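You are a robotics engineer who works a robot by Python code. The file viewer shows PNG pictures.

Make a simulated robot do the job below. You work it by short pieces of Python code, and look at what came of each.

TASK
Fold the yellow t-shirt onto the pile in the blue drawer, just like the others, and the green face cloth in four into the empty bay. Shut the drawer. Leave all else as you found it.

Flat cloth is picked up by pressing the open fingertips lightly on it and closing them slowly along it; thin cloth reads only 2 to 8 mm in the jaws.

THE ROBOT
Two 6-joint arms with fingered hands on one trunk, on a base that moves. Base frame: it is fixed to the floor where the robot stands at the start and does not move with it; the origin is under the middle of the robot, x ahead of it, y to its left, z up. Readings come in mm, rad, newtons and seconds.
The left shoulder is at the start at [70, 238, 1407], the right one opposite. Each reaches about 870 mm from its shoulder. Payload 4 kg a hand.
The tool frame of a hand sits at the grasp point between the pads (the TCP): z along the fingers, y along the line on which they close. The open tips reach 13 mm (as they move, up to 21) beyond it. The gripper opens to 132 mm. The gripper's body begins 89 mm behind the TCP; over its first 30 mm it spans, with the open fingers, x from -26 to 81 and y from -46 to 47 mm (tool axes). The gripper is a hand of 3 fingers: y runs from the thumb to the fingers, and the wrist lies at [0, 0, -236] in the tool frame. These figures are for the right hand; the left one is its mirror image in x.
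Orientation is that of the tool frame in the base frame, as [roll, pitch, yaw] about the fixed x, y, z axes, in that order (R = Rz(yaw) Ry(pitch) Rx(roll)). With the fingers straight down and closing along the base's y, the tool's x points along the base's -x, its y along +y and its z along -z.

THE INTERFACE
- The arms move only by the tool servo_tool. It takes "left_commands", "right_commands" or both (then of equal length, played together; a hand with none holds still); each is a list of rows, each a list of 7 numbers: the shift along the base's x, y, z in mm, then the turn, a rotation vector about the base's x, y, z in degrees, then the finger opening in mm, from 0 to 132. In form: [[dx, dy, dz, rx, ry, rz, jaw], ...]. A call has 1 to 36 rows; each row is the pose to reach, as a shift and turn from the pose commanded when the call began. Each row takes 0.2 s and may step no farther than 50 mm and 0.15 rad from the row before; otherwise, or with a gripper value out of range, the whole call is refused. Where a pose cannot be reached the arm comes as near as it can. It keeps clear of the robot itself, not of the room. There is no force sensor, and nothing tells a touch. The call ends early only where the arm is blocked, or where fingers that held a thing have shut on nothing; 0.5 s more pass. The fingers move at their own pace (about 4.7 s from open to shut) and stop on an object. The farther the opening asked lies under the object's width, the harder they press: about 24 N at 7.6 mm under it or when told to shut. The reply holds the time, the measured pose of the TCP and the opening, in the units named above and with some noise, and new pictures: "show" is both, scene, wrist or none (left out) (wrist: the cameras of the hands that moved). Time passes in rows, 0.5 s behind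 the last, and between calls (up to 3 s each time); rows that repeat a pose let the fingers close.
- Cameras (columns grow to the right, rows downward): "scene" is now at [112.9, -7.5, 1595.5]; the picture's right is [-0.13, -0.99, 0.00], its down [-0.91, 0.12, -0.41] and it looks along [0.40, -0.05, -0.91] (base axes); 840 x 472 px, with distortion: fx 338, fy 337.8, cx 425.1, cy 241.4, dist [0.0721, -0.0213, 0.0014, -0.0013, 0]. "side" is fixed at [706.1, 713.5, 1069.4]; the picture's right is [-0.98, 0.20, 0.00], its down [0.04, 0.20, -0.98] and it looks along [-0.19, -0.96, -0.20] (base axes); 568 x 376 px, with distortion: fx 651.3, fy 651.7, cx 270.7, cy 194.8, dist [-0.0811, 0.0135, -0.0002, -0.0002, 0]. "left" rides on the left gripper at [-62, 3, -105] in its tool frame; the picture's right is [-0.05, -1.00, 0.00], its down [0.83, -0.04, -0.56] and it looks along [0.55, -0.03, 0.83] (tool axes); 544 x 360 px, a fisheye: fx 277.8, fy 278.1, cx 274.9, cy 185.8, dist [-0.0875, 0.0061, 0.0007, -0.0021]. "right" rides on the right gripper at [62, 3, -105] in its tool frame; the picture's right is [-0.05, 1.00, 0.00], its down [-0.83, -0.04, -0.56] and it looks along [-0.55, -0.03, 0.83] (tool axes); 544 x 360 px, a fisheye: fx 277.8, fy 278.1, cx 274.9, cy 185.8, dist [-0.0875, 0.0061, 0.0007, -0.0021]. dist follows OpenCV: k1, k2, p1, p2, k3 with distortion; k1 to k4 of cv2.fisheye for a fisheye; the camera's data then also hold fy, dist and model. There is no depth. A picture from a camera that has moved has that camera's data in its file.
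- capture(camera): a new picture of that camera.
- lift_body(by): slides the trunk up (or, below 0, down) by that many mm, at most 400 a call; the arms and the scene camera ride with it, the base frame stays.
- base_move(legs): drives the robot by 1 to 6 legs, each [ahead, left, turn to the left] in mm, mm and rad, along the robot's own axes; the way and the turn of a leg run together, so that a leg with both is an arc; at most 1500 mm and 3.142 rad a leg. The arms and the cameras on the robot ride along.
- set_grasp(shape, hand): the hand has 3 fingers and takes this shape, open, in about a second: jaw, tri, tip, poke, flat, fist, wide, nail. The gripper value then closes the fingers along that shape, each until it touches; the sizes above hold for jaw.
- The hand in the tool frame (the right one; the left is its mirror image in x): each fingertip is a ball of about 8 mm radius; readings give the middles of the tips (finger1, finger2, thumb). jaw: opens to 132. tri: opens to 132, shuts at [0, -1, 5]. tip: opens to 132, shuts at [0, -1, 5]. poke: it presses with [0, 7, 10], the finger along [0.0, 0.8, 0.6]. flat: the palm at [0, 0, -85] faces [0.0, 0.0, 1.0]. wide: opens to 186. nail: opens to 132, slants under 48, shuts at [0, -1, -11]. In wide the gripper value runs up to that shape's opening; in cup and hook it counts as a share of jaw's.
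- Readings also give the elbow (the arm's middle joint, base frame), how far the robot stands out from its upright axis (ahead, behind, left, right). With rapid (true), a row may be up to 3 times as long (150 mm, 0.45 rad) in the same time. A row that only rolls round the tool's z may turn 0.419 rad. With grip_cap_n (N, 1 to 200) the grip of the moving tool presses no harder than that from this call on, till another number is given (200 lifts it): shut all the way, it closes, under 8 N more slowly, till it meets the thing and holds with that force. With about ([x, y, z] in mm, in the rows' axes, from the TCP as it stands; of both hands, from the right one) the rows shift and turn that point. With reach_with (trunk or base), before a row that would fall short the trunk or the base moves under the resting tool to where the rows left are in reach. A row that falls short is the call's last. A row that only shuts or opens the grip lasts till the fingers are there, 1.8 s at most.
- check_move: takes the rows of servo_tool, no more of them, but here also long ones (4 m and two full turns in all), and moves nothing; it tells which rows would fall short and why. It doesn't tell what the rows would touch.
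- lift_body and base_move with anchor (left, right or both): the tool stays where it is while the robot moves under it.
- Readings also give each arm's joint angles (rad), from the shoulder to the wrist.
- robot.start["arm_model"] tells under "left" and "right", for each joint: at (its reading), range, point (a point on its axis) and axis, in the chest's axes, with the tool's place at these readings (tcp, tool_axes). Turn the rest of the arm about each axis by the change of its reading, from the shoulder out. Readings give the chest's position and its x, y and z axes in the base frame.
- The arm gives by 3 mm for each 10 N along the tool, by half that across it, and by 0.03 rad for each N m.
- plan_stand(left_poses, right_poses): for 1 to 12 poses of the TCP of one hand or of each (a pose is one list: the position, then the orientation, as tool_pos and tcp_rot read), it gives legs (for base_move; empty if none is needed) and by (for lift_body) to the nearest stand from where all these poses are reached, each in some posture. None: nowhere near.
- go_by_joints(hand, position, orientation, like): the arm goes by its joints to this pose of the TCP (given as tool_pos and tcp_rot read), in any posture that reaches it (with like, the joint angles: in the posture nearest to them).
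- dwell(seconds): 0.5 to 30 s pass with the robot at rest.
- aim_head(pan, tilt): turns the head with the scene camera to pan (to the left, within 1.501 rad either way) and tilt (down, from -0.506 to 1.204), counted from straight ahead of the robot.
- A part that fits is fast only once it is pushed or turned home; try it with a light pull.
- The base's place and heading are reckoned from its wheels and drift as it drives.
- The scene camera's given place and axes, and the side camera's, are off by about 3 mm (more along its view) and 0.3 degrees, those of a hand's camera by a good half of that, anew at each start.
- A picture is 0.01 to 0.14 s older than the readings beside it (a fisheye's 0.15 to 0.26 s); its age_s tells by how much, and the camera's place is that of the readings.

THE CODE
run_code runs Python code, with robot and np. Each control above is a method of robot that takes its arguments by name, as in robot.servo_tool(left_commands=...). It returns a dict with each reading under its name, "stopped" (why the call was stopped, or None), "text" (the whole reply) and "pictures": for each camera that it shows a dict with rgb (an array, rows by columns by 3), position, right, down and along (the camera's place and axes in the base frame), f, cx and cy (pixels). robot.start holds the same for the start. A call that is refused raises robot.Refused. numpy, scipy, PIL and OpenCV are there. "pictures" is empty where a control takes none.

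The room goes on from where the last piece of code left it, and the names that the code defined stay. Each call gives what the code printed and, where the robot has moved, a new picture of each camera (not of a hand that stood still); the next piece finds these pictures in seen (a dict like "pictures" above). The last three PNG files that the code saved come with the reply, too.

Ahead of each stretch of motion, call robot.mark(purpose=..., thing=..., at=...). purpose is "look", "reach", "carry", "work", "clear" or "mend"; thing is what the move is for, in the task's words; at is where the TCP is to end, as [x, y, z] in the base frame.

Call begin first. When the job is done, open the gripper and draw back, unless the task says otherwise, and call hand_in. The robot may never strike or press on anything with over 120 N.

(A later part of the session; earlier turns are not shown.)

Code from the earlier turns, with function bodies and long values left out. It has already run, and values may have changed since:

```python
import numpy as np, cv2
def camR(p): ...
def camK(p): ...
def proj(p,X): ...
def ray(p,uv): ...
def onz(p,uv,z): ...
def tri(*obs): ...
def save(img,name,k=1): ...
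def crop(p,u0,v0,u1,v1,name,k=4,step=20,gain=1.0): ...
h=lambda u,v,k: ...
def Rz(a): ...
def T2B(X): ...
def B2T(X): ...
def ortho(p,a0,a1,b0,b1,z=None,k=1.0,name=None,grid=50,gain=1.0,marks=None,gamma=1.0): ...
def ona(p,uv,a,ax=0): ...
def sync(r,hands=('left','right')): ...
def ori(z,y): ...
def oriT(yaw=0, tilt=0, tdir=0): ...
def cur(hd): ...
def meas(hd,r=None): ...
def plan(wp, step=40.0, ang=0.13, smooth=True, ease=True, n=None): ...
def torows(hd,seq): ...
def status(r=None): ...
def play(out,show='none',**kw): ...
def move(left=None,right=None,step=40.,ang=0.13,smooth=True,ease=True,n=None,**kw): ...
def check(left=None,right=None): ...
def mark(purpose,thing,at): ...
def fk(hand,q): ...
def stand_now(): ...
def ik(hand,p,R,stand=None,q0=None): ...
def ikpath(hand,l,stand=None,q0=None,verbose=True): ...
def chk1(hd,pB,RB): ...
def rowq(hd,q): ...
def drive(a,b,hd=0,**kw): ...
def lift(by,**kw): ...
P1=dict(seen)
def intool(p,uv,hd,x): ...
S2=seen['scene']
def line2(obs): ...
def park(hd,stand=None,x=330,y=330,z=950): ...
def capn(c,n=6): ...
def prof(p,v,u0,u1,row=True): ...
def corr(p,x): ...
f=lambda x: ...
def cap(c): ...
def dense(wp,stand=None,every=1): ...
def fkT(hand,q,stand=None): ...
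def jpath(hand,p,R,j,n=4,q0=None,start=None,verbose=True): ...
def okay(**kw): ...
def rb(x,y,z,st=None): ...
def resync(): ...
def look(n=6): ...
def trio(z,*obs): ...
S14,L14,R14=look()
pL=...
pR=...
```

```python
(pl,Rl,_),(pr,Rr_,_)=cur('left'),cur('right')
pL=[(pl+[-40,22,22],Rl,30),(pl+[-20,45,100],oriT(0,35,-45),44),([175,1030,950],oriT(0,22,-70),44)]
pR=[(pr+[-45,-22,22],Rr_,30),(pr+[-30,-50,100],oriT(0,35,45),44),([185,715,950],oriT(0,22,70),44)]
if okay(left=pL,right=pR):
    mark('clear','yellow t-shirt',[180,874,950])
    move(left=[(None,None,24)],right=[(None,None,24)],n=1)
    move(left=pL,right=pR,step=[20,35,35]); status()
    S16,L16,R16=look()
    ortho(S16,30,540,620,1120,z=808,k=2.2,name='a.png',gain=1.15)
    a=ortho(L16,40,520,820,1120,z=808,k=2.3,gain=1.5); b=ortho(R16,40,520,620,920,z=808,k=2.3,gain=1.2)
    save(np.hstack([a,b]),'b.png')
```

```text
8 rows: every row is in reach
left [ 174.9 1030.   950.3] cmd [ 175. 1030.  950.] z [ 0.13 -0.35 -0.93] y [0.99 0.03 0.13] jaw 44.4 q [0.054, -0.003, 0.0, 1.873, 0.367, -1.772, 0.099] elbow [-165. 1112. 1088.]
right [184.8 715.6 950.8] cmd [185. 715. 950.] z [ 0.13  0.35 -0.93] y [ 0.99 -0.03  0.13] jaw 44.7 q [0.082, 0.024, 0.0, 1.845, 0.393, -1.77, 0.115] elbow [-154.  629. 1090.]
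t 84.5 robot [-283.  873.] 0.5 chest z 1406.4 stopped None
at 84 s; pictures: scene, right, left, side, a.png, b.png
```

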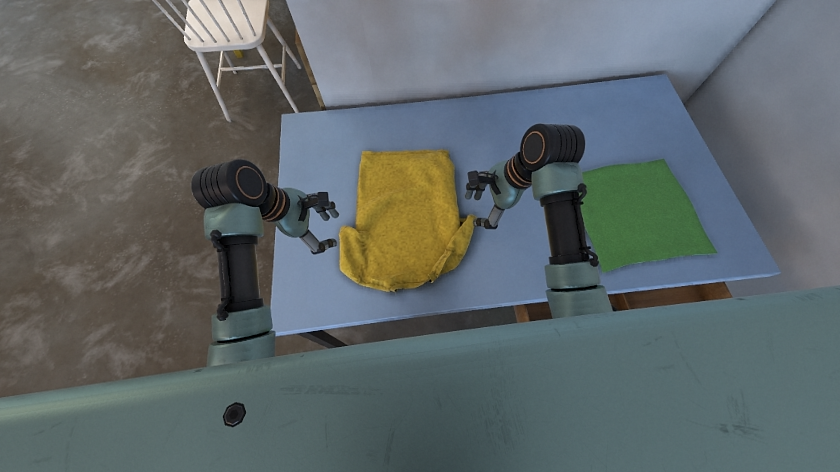

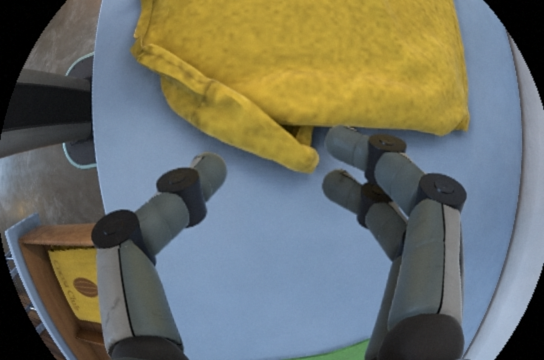

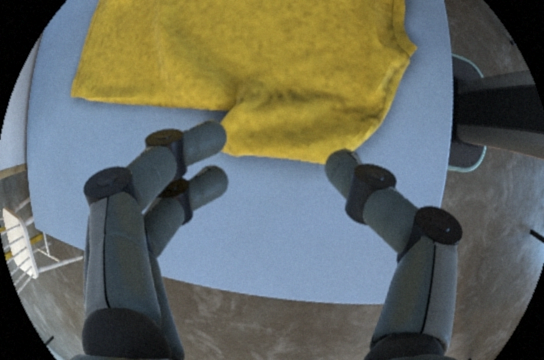

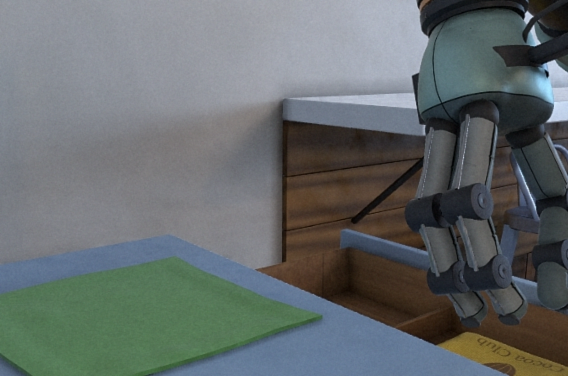

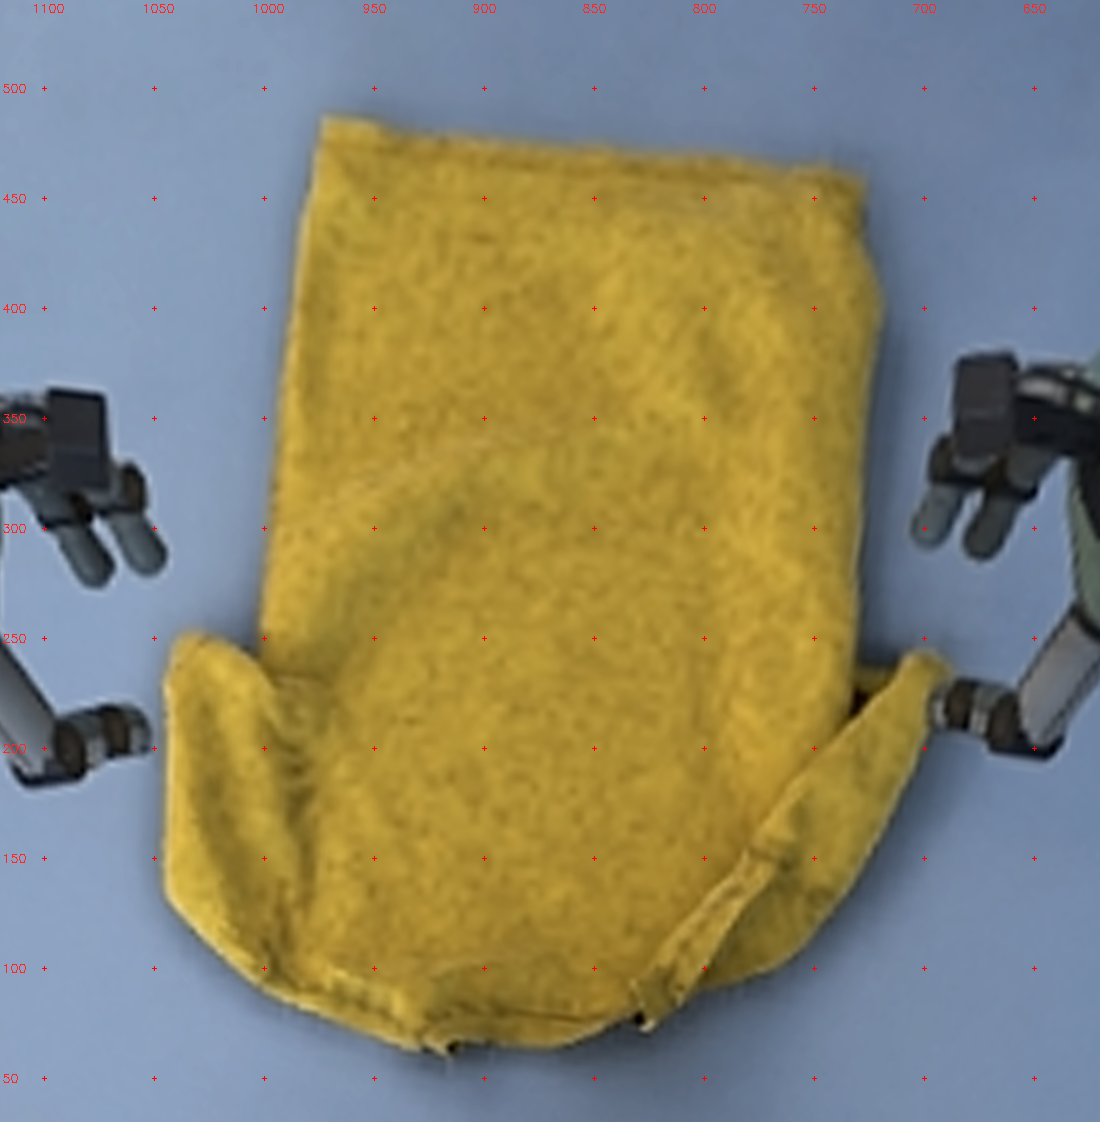

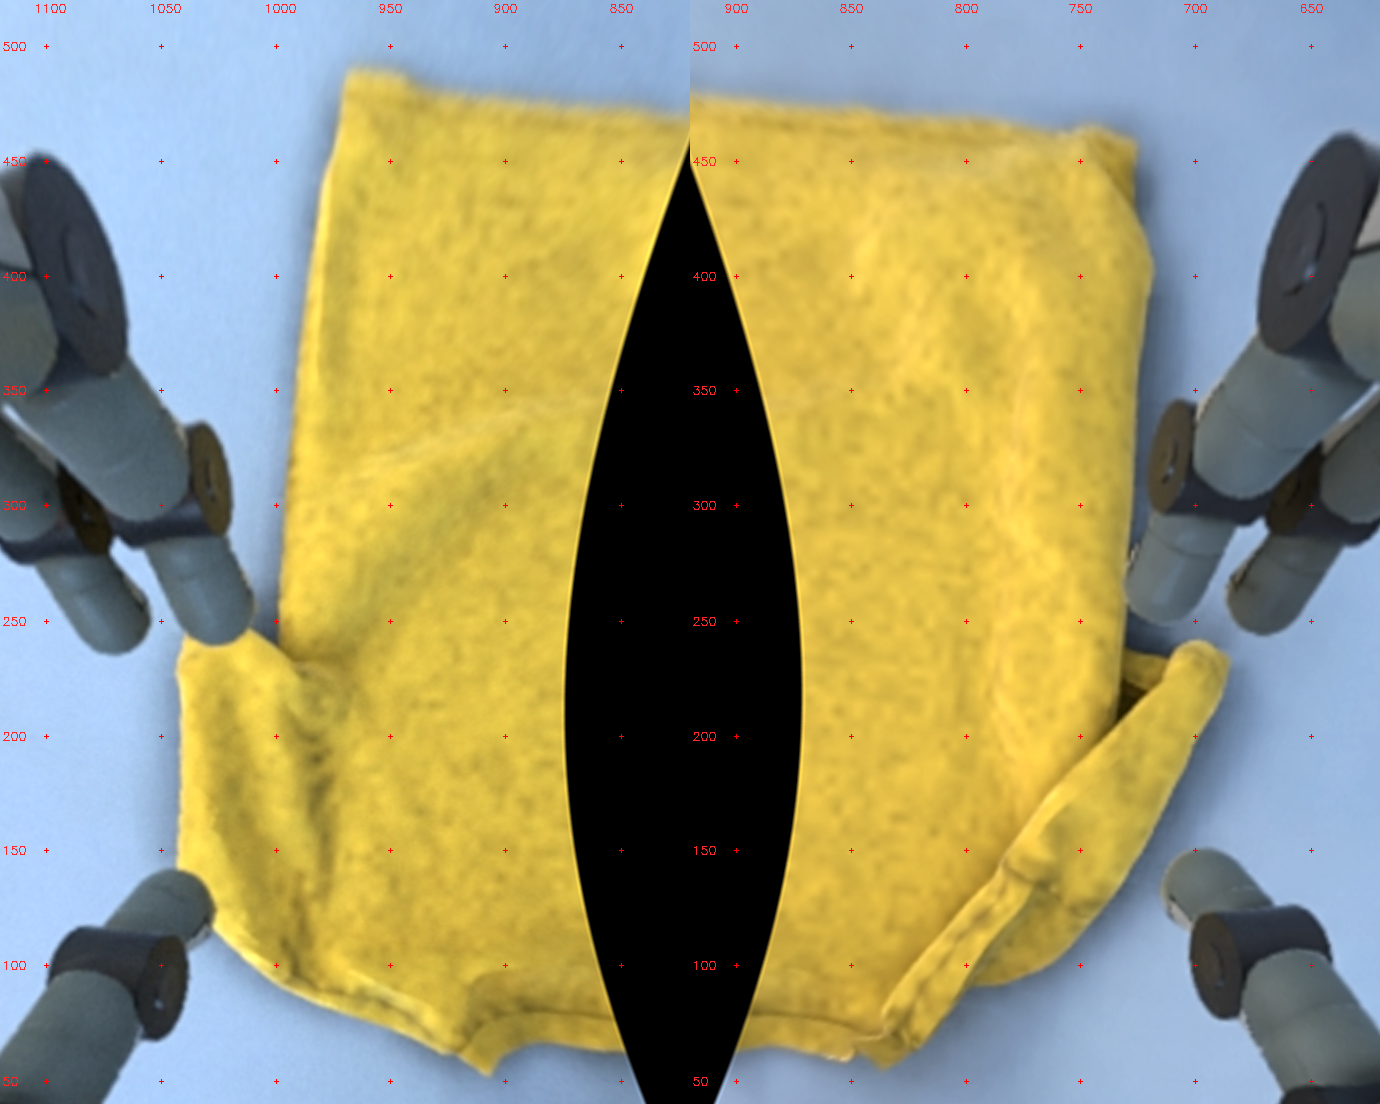

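```python
R16=capn('right',12); L16=capn('left',12)
crop(R16,120,0,350,190,'a.png',6,10,1.25)
crop(L16,200,20,430,190,'b.png',6,10,1.6)
print('sleeve end',trio(808,(R16,(240,697)),(S16,(244,700))))
print('seam',trio(808,(R16,(143,780)),(S16,(152,775))))
print('right bulge',trio(808,(R16,(402,718)),(S16,(398,720))))
```

```text
sleeve end (array([235.6, 701.5, 824.6]), [2.0, 2.0])
seam (array([144.8, 777.1, 826.3]), [0.3, 0.3])
right bulge (array([388.9, 720.8, 821.9]), [1.9, 1.9])
at 84 s; pictures: a.png, b.png
```

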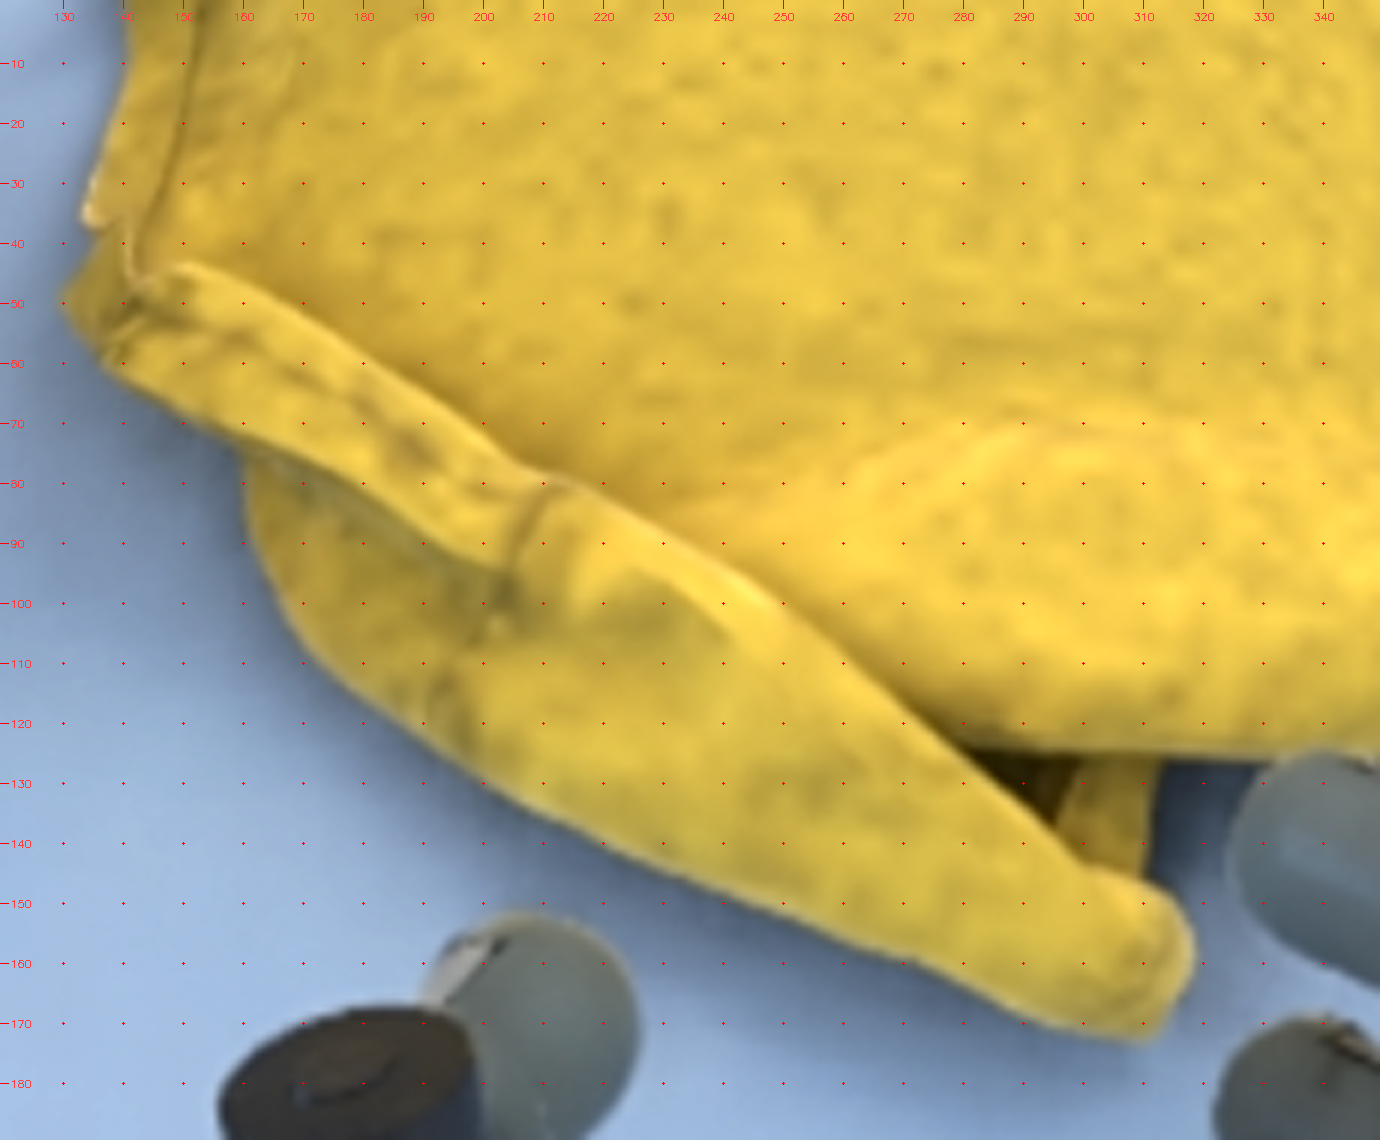

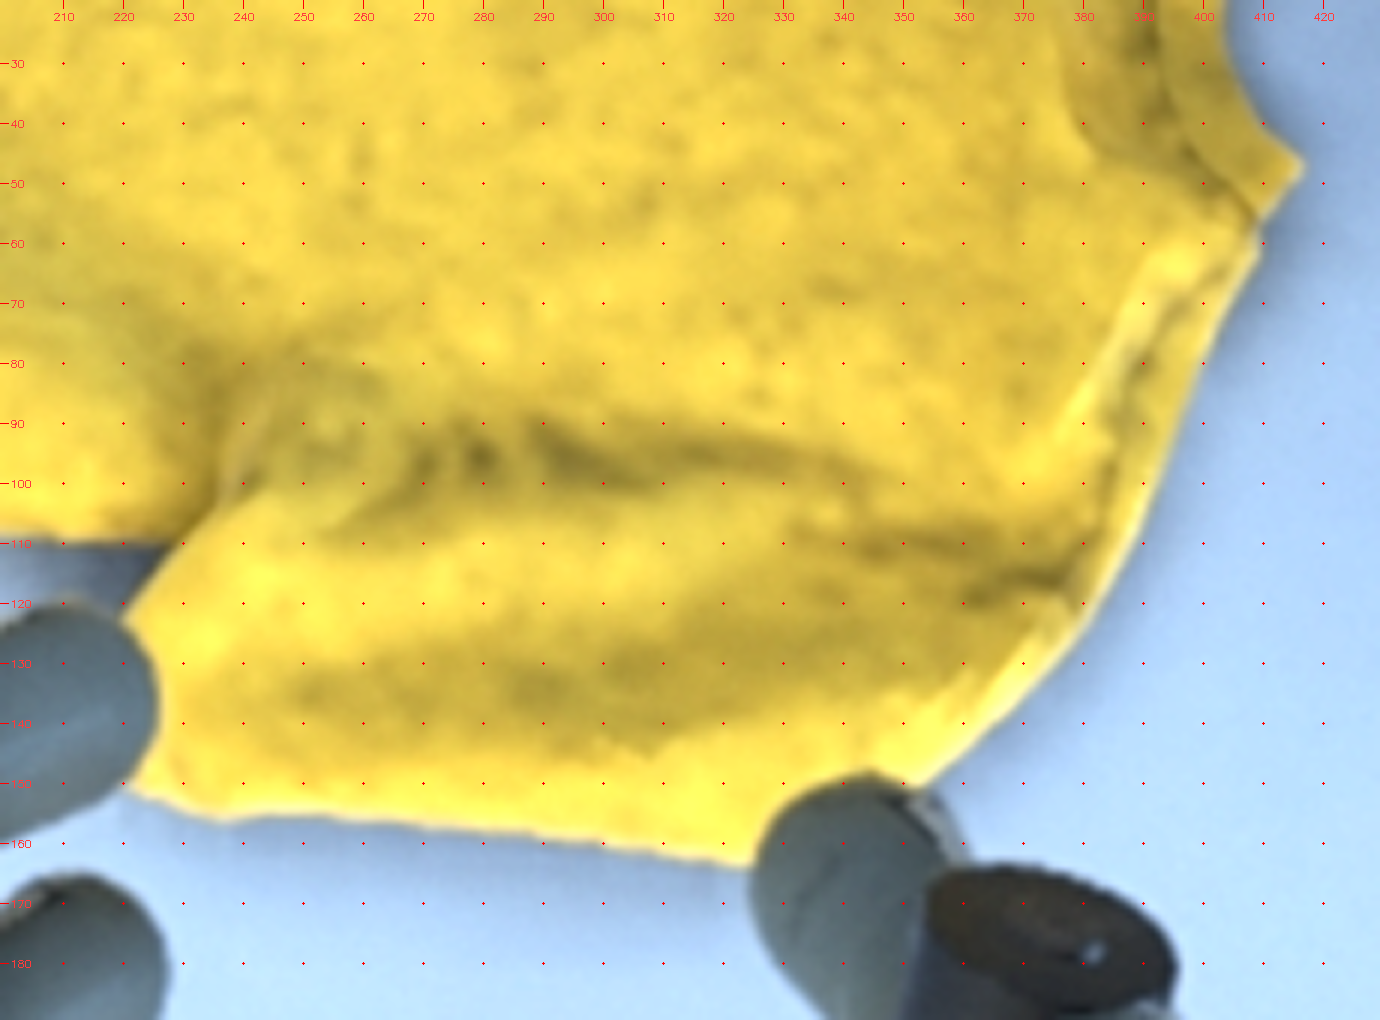

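```python
RgR=oriT(28,10,110); GR=np.array([216.,701,819])
RgL=oriT(0,24,-88); GL=np.array([150.,975,819])
pL=[(GL+[3,12,45],RgL,30),(GL,RgL,30)]; pR=[(GR+[-3,0,50],RgR,42),(GR,RgR,42)]
_=ikpath('left',pL); _=ikpath('right',pR)
if okay(left=pL,right=pR):
    mark('reach','yellow t-shirt right sleeve',GR)
    move(left=pL,right=pR,step=[30,16]); status()
    A=np.hstack([cap('left')['rgb'],cap('right')['rgb']])
    r=move(right=[(None,None,0)],n=1); print(r['left_fingertips'],r['right_fingertips'])
    save(np.clip(1.25*np.vstack([A,np.hstack([cap('left')['rgb'],cap('right')['rgb']])]),0,255),'a.png',1.5)
```

```text
l [153. 987. 864.] q [ 0.05 -0.09  1.58  0.33 -1.62  0.01] err 0.0 elbow [-167. 1083. 1090.] wrist [ 150. 1083. 1080.]
l [150. 975. 819.] q [ 0.05 -0.11  1.43  0.31 -1.48 -0.03] err 0.0 elbow [-165. 1077. 1091.] wrist [ 147. 1071. 1035.]
r [213. 701. 869.] q [ 0.29 -0.05  1.36  0.12 -1.7  -0.45] err 0.0 elbow [ -90.  655. 1109.] wrist [ 227.  662. 1102.]
r [216. 701. 819.] q [ 0.32 -0.05  1.16  0.12 -1.53 -0.47] err 0.0 elbow [ -81.  653. 1112.] wrist [ 230.  662. 1052.]
7 rows: every row is in reach
left [150.2 974.7 819.5] cmd [150. 975. 819.] z [ 0.02 -0.41 -0.91] y [1.   0.   0.02] jaw 29.4 q [0.042, -0.11, 0.0, 1.452, 0.312, -1.478, -0.028] elbow [-169. 1077. 1090.]
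right [216.6 702.  819.2] cmd [216. 701. 819.] z [-0.06  0.17 -0.98] y [0.88 0.47 0.02] jaw 42.9 q [0.312, -0.049, 0.0, 1.168, 0.12, -1.536, -0.475] elbow [ -82.  653. 1111.]
t 86.7 robot [-283.  873.] 0.5 chest z 1406.4 stopped None
[[-12.2, 23.7, 5.1], [11.6, 21.9, 6.0], [0.1, -24.0, 3.9]] [[12.2, 7.2, 7.3], [-12.1, 5.1, 5.3], [0.0, -5.4, 6.2]]
at 90 s; pictures: scene, right, left, side, a.png
```

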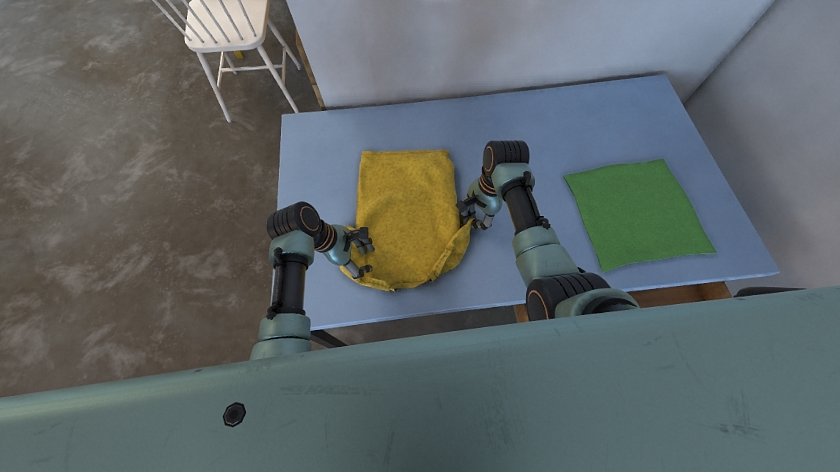

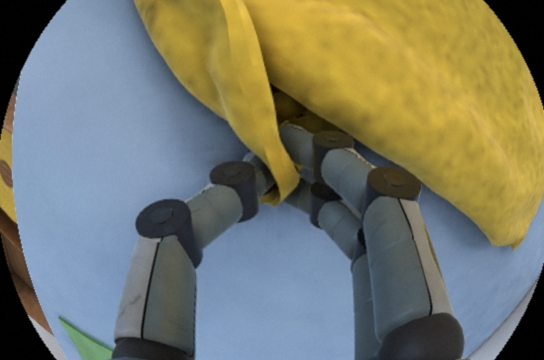

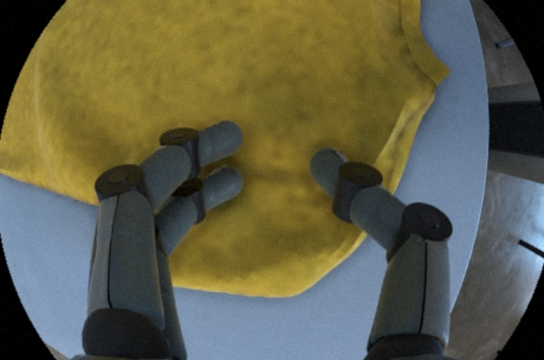

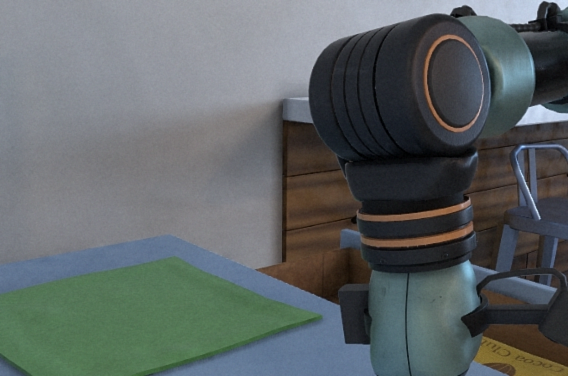

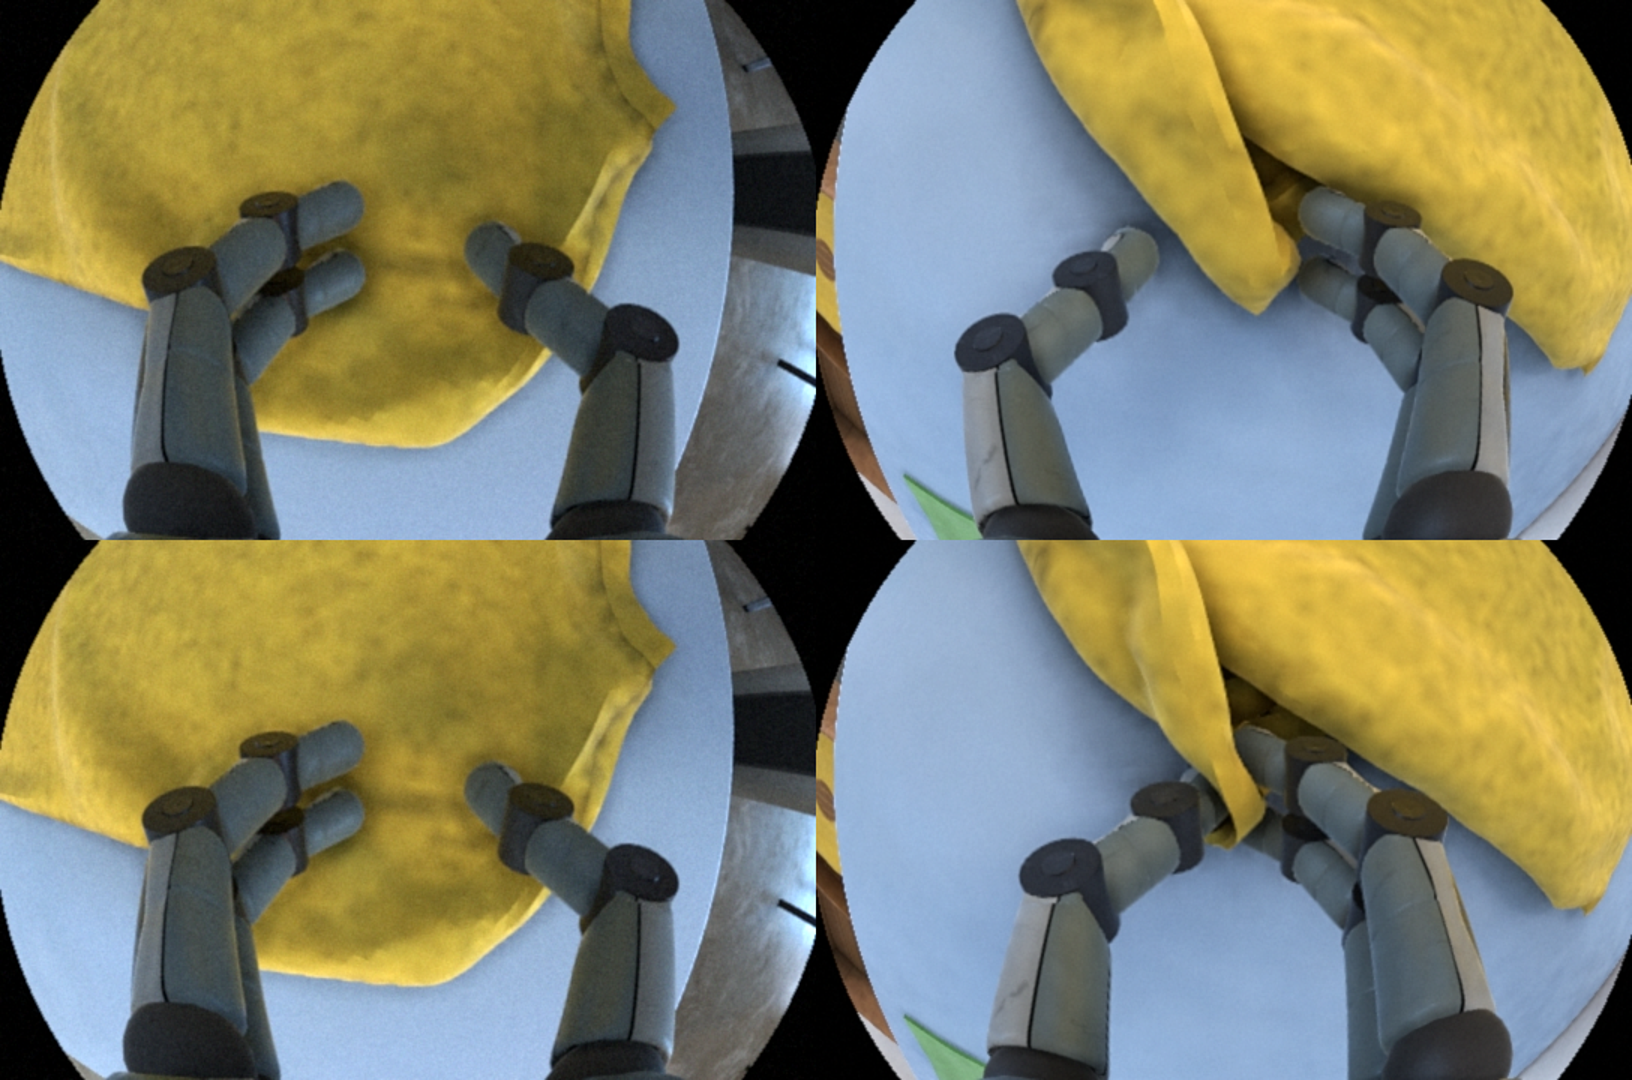

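```python
pL=[(GL+[0,0,-2.5],None,30),(None,None,30),(None,None,30)]
pR=[([190,682,850],oriT(20,12,70),0),([125,652,850],oriT(8,24,30),0),([108,645,824],oriT(5,30,20),0)]
if okay(left=pL,right=pR):
    mark('work','yellow t-shirt right sleeve',pR[-1][0])
    move(left=pL,right=pR,step=20); status()
    S17,L17,R17=look()
    ortho(S17,0,540,560,1120,z=808,k=2,name='a.png',gain=1.15)
    save(np.clip(1.25*R17['rgb'],0,255),'b.png',2)
```

```text
7 rows: every row is in reach
left [150.8 975.  819.2] cmd [150.  975.  816.5] z [ 0.02 -0.41 -0.91] y [1.   0.   0.02] jaw 28.9 q [0.045, -0.11, 0.0, 1.445, 0.312, -1.473, -0.03] elbow [-167. 1077. 1090.]
right [108.1 645.7 824.2] cmd [108. 645. 824.] z [ 0.47  0.17 -0.87] y [0.87 0.04 0.48] jaw 0.0 q [-0.421, 0.122, 0.0, 1.85, 0.302, -0.93, -0.119] elbow [-312.  597. 1104.]
t 94.9 robot [-283.  873.] 0.5 chest z 1406.4 stopped None
at 95 s; pictures: scene, right, side, a.png, b.png
```

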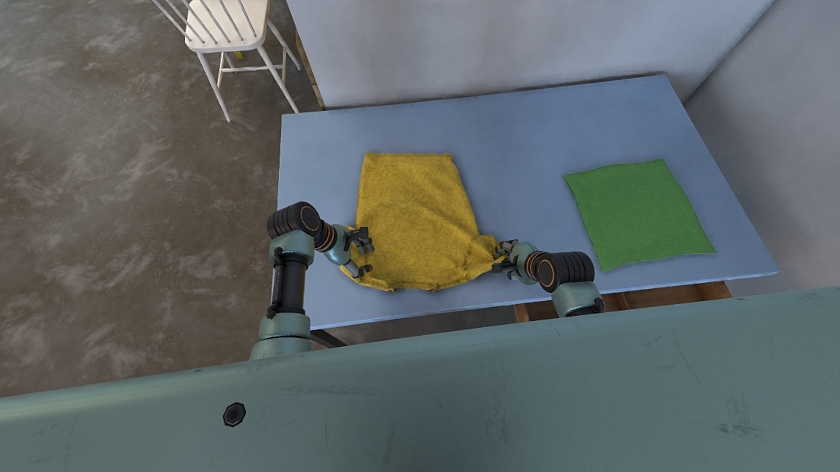

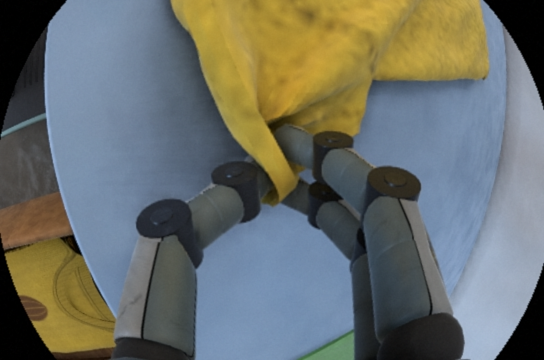

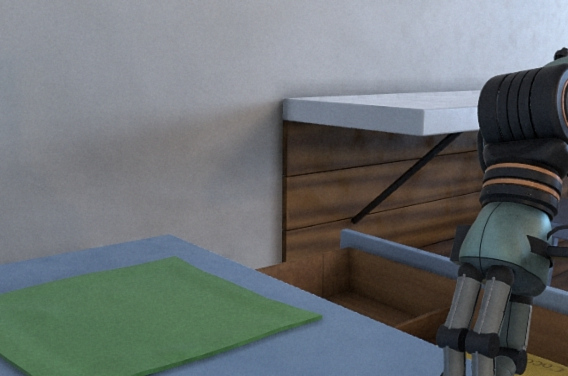

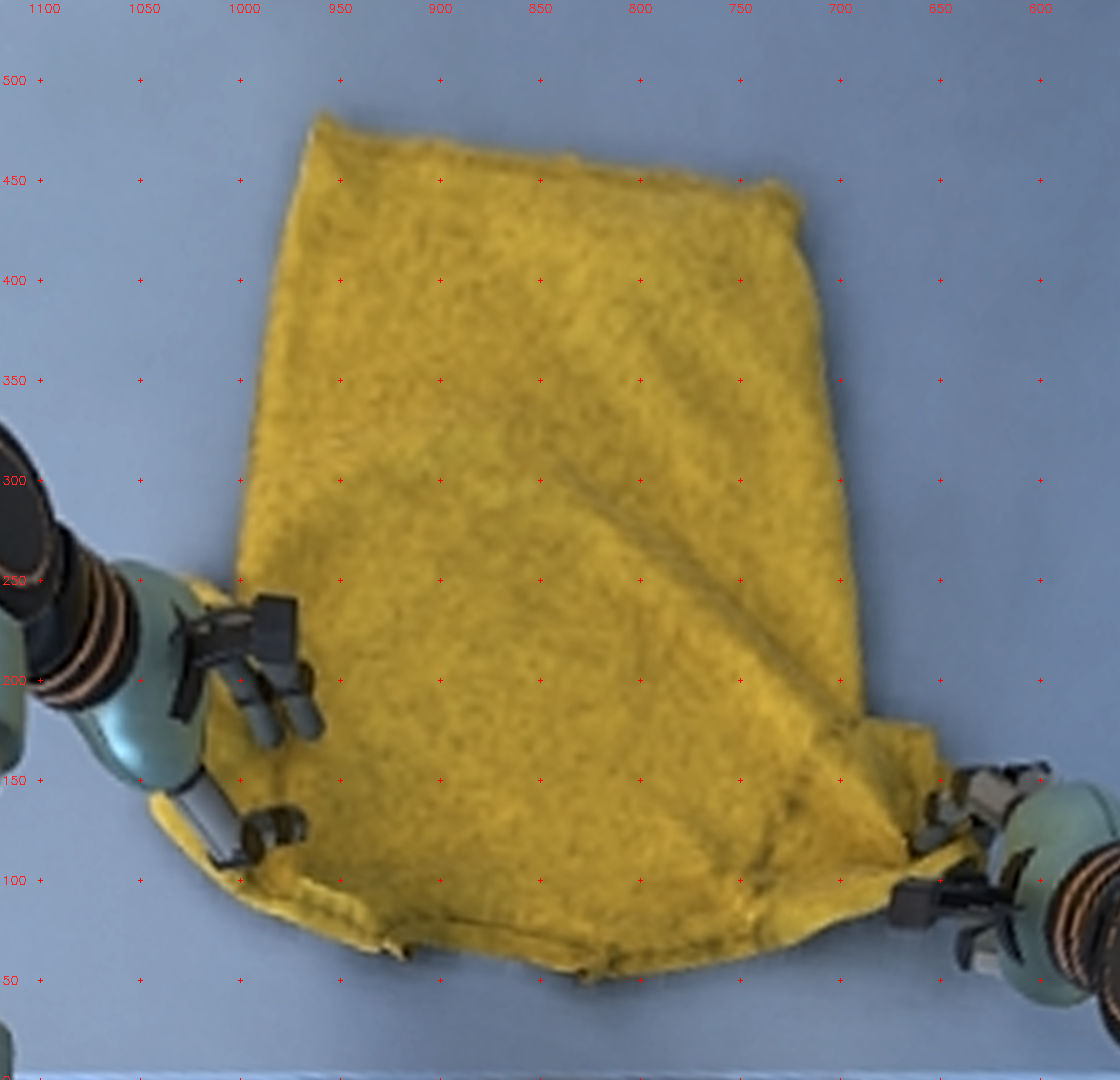

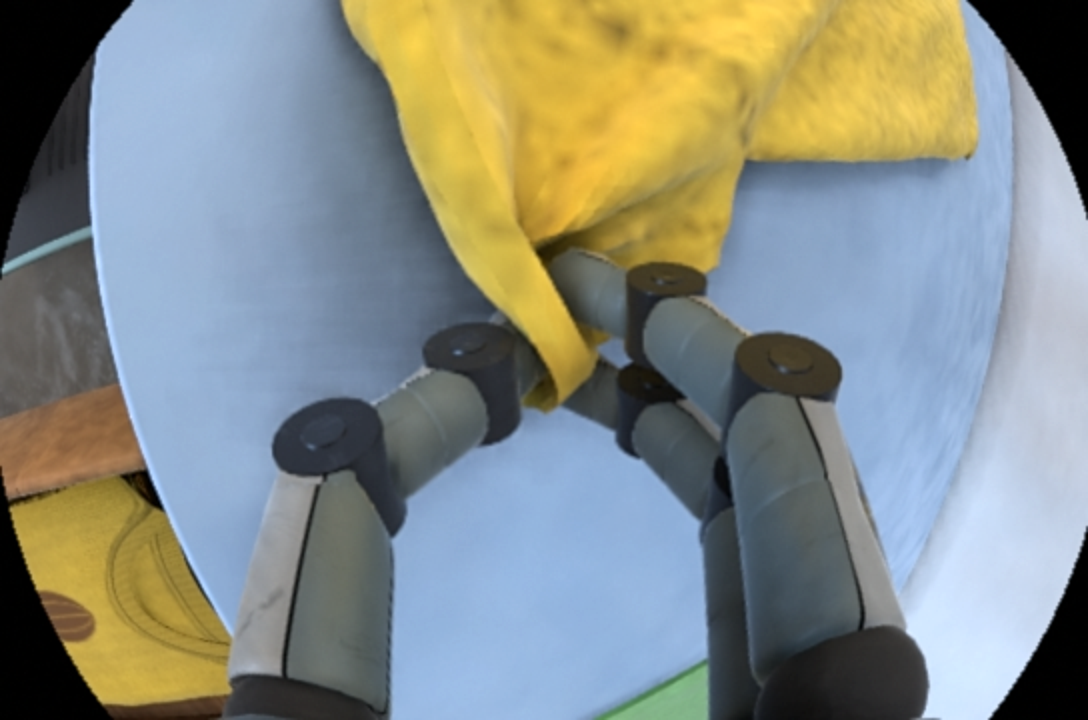

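```python
st=(-100,877,0,1406); dA=np.array([183.,4,0])
RgL=oriT(-9,32,-92); RgR=oriT(-9,32,73)
GL=np.array([459.,937,815.5]); GR=np.array([444.,820,815.5])
_=ikpath('left',[(GL+[-15,18,85],RgL),(GL,RgL)],st); _=ikpath('right',[(GR+[-15,-18,85],RgR),(GR,RgR)],st)
(pl,Rl,_),(pr,Rr_,_)=cur('left'),cur('right')
pL=[(pl+[0,8,30],Rl,44),(pl+[60,0,80],oriT(-4,28,-90),44),(GL-dA+[-15,18,90],RgL,44)]
pR=[(pr+[-22,-10,30],Rr_,44),(pr+[50,60,90],oriT(0,30,50),44),(GR-dA+[-15,-18,90],RgR,44)]
if okay(left=pL,right=pR):
    mark('clear','yellow t-shirt right sleeve',pR[0][0])
    move(right=[(None,None,24)],n=1)
    mark('reach','yellow t-shirt hem',GR)
    move(left=pL,right=pR,step=[20,38,38])
    S18a=capn('scene',3)
    r=drive(-100,877,0); resync()
    S18,L18,R18=look()
    a=ortho(L18,340,520,820,1020,z=806,k=3.5,gain=1.5,grid=20); b=ortho(R18,340,520,680,900,z=806,k=3.5,gain=1.2,grid=20)
    save(np.hstack([a,b]),'b.png')
    ortho(S18a,0,540,560,1120,z=808,k=1.6,name='a.png',gain=1.15)
```

```text
l [444. 955. 900.] q [ 0.45 -0.07  1.11  0.49 -1.57 -0.13] err 0.0 elbow [ 133. 1092. 1132.] wrist [ 448. 1080. 1101.]
l [459. 937. 816.] q [ 0.69 -0.08  0.43  0.54 -1.17 -0.33] err 0.0 elbow [ 193. 1088. 1179.] wrist [ 463. 1062. 1016.]
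r [429. 802. 900.] q [ 0.25 -0.11  1.4   0.43 -1.47  0.17] err 0.0 elbow [  76.  673. 1106.] wrist [ 392.  682. 1101.]
r [444. 820. 816.] q [ 0.37 -0.12  0.96  0.45 -1.17  0.04] err 0.0 elbow [ 109.  676. 1120.] wrist [ 407.  700. 1016.]
9 rows: every row is in reach
left [448.8 949.7 905.3] cmd [448.8 949.7 905.3] z [-0.02 -0.53 -0.85] y [ 0.99 -0.15  0.06] jaw 42.9 q [0.424, -0.082, 0.0, 1.176, 0.487, -1.599, -0.117] elbow [ 134. 1088. 1128.]
right [432.4 798.1 905.6] cmd [432.4 798.1 905.6] z [ 0.16  0.5  -0.85] y [ 0.98 -0.18  0.07] jaw 43.5 q [0.223, -0.103, 0.0, 1.457, 0.428, -1.503, 0.185] elbow [  74.  673. 1103.]
t 100.5 robot [-91. 881.] 0.1 chest z 1406.3 stopped None
resync left [ 0.8  0.2 -0.2] 0.07
resync right [-0.4 -0.2 -0.1] 0.12
at 100 s; pictures: scene, right, left, side, b.png, a.png
```

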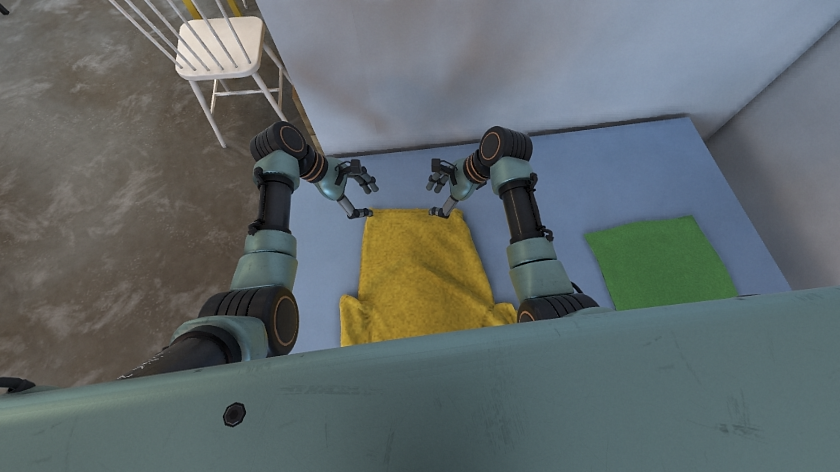

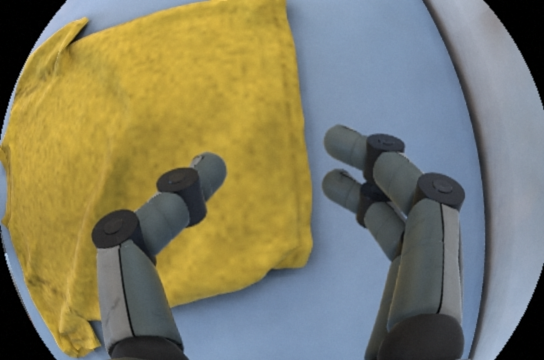

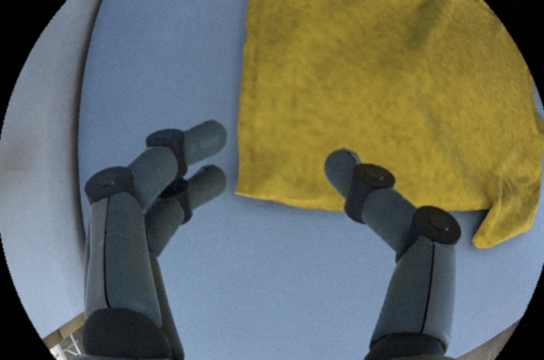

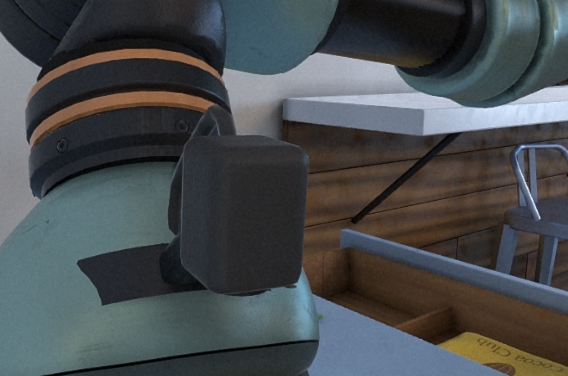

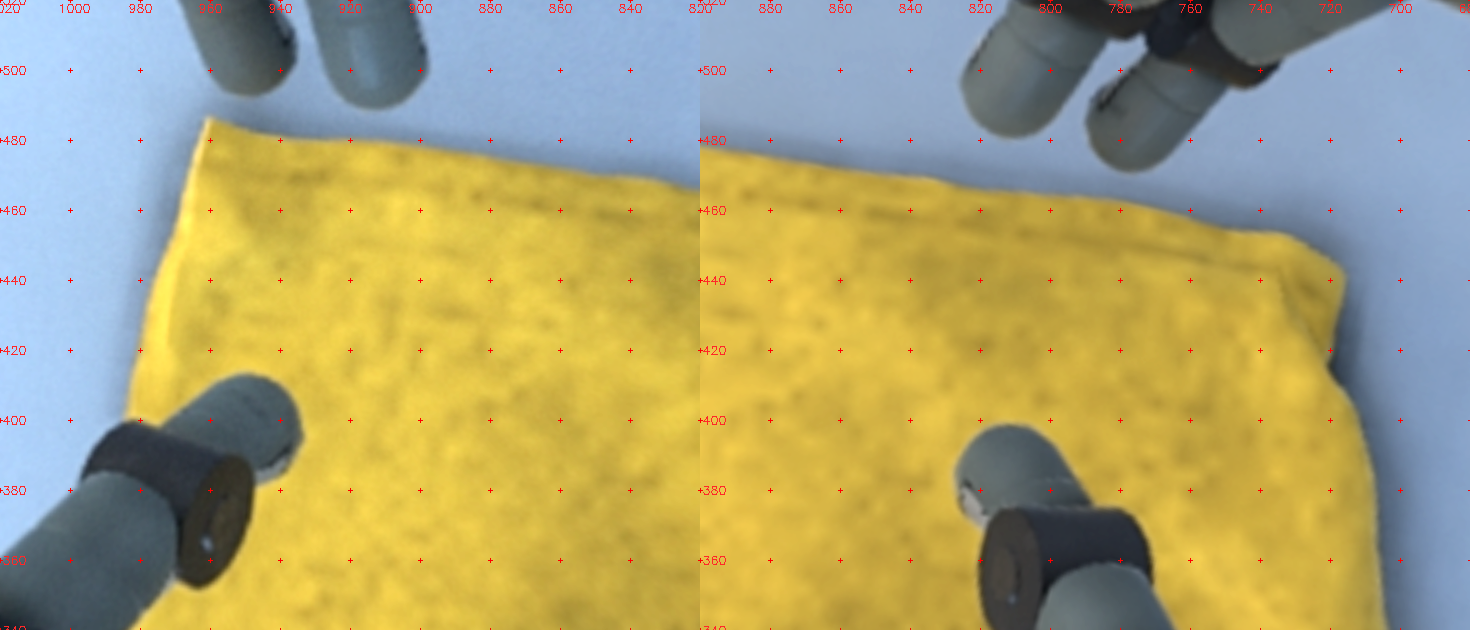

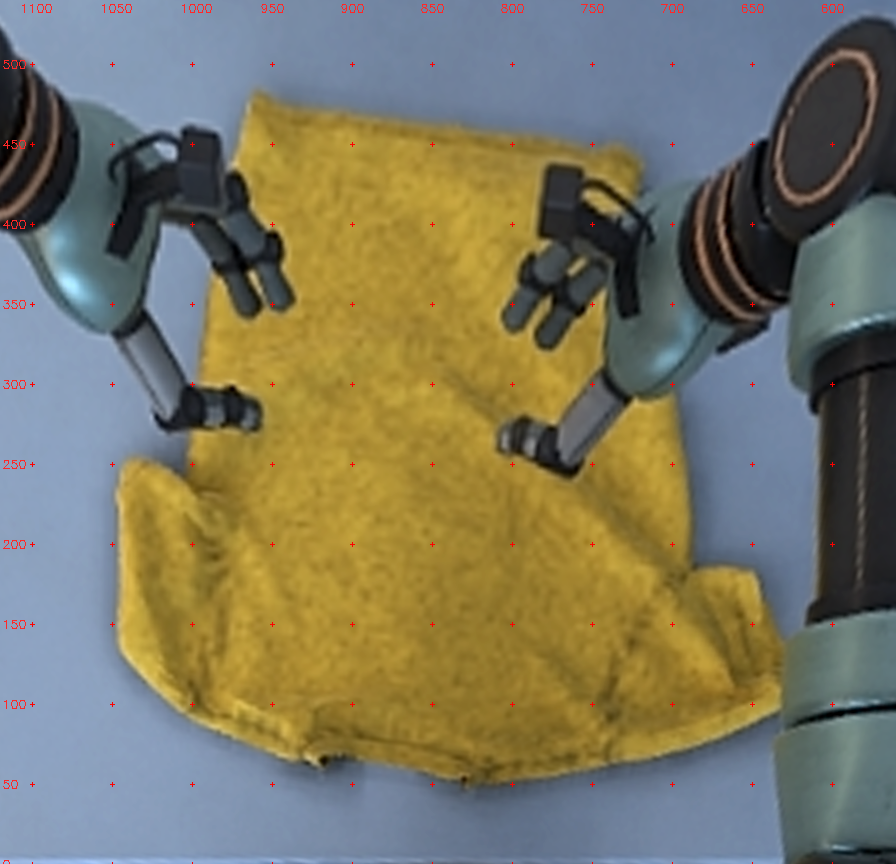

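```python
RgL=oriT(-7,32,-90); RgR=oriT(-7,32,76)
GL=np.array([464.,937,815.7]); GR=np.array([451.,822,815.7])
pL=[(GL+[-2,6,40],RgL,44),(GL,RgL,44)]; pR=[(GR+[-2,-6,40],RgR,44),(GR,RgR,44)]
qL=[([455,938,865],oriT(-7,35,-88),0),([380,925,975],oriT(-7,42,-85),0)]; qR=[([442,822,868],oriT(-7,33,76),0),([368,810,988],oriT(-7,33,76),0)]
_=ikpath('left',pL+qL); _=ikpath('right',pR+qR)
if okay(left=pL+qL,right=pR+qR):
    move(left=pL,right=pR,step=[30,15]); status()
    A=np.hstack([cap('left')['rgb'],cap('right')['rgb']])
    r=move(left=[(None,None,0)],right=[(None,None,0)],n=1); print(r['left_fingertips'],r['right_fingertips'])
    save(np.clip(1.25*np.vstack([A,np.hstack([cap('left')['rgb'],cap('right')['rgb']])]),0,255),'a.png',1.5)
```

```text
l [462. 943. 856.] q [ 0.5  -0.09  0.88  0.49 -1.39 -0.17] err 0.0 elbow [ 158. 1088. 1142.] wrist [ 462. 1068. 1056.]
l [464. 937. 816.] q [ 0.61 -0.09  0.57  0.52 -1.21 -0.27] err 0.0 elbow [ 184. 1087. 1162.] wrist [ 464. 1062. 1016.]
l [455 938 865] q [ 0.45 -0.08  0.98  0.54 -1.41 -0.17] err 0.0 elbow [ 142. 1090. 1132.] wrist [ 450. 1073. 1059.]
l [380 925 975] q [ 0.15 -0.11  1.69  0.63 -1.72  0.02] err 0.0 elbow [  54. 1081. 1096.] wrist [ 366. 1083. 1151.]
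r [449. 816. 856.] q [ 0.32 -0.11  1.15  0.44 -1.34  0.08] err 0.0 elbow [ 108.  677. 1115.] wrist [ 419.  694. 1056.]
r [451. 822. 816.] q [ 0.38 -0.11  0.94  0.46 -1.2   0.01] err 0.0 elbow [ 123.  677. 1122.] wrist [ 421.  700. 1016.]
r [442 822 868] q [ 0.29 -0.12  1.23  0.44 -1.38  0.09] err 0.0 elbow [  98.  680. 1111.] wrist [ 411.  697. 1066.]
r [368 810 988] q [ 0.08 -0.18  1.88  0.39 -1.79  0.25] err 0.0 elbow [  34.  696. 1095.] wrist [ 337.  685. 1186.]
9 rows: right hand would fall short: row 8, 9 (row 8: the arm would meet the robot's body; short by 9.0 mm and 0.0 rad; the last pose is in reach with the trunk moved by 50.0 mm; with reach_with the robot looks for a place from which the rows are in reach)
at 100 s; pictures: scene, side
```

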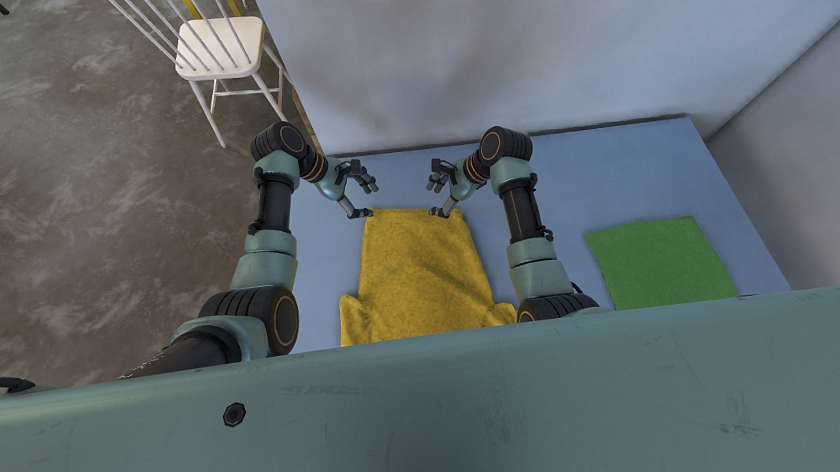

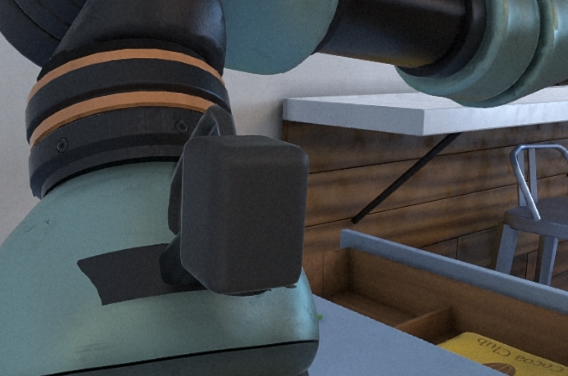

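```python
qL=[([455,932,865],oriT(-7,37,-88),0),([378,900,975],oriT(-9,50,-85),0)]; qR=[([442,816,868],oriT(-7,31,76),0),([362,784,988],oriT(-9,28,72),0)]
_=ikpath('left',qL); _=ikpath('right',qR)
if okay(left=pL+qL,right=pR+qR):
    move(left=pL,right=pR,step=[30,15]); status()
    A=np.hstack([cap('left')['rgb'],cap('right')['rgb']])
    r=move(left=[(None,None,0)],right=[(None,None,0)],n=1); print(r['left_fingertips'],r['right_fingertips'])
    save(np.clip(1.25*np.vstack([A,np.hstack([cap('left')['rgb'],cap('right')['rgb']])]),0,255),'a.png',1.5)
```

```text
l [455 932 865] q [ 0.45 -0.08  0.96  0.58 -1.4  -0.19] err 0.0 elbow [ 144. 1090. 1133.] wrist [ 450. 1074. 1054.]
l [378 900 975] q [ 0.13 -0.11  1.64  0.76 -1.64 -0.04] err 0.0 elbow [  47. 1081. 1095.] wrist [ 362. 1080. 1127.]
r [442 816 868] q [ 0.29 -0.13  1.24  0.4  -1.39  0.11] err 0.0 elbow [  99.  681. 1112.] wrist [ 413.  698. 1071.]
r [362 784 988] q [ 0.07 -0.16  1.93  0.31 -1.83  0.26] err 0.0 elbow [  28.  691. 1093.] wrist [ 328.  678. 1197.]
9 rows: every row is in reach
left [463.6 937.6 818.1] cmd [464.  937.  815.7] z [ 0.   -0.53 -0.85] y [ 0.99 -0.11  0.07] jaw 43.0 q [0.579, -0.087, 0.0, 0.639, 0.518, -1.229, -0.257] elbow [ 176. 1087. 1156.]
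right [451.3 822.4 818.5] cmd [451.  822.  815.7] z [ 0.14  0.51 -0.85] y [ 0.99 -0.14  0.07] jaw 43.9 q [0.374, -0.119, 0.0, 0.962, 0.457, -1.201, 0.016] elbow [ 118.  677. 1121.]
t 102.1 robot [-92. 881.] 0.1 chest z 1406.5 stopped None
[[-12.3, 0.6, 5.1], [12.0, 7.3, 5.7], [0.2, -0.6, 4.8]] [[12.0, 1.6, 4.9], [-11.5, 2.5, 3.6], [-0.3, 2.3, 1.8]]
at 107 s; pictures: scene, right, left, side, a.png
```

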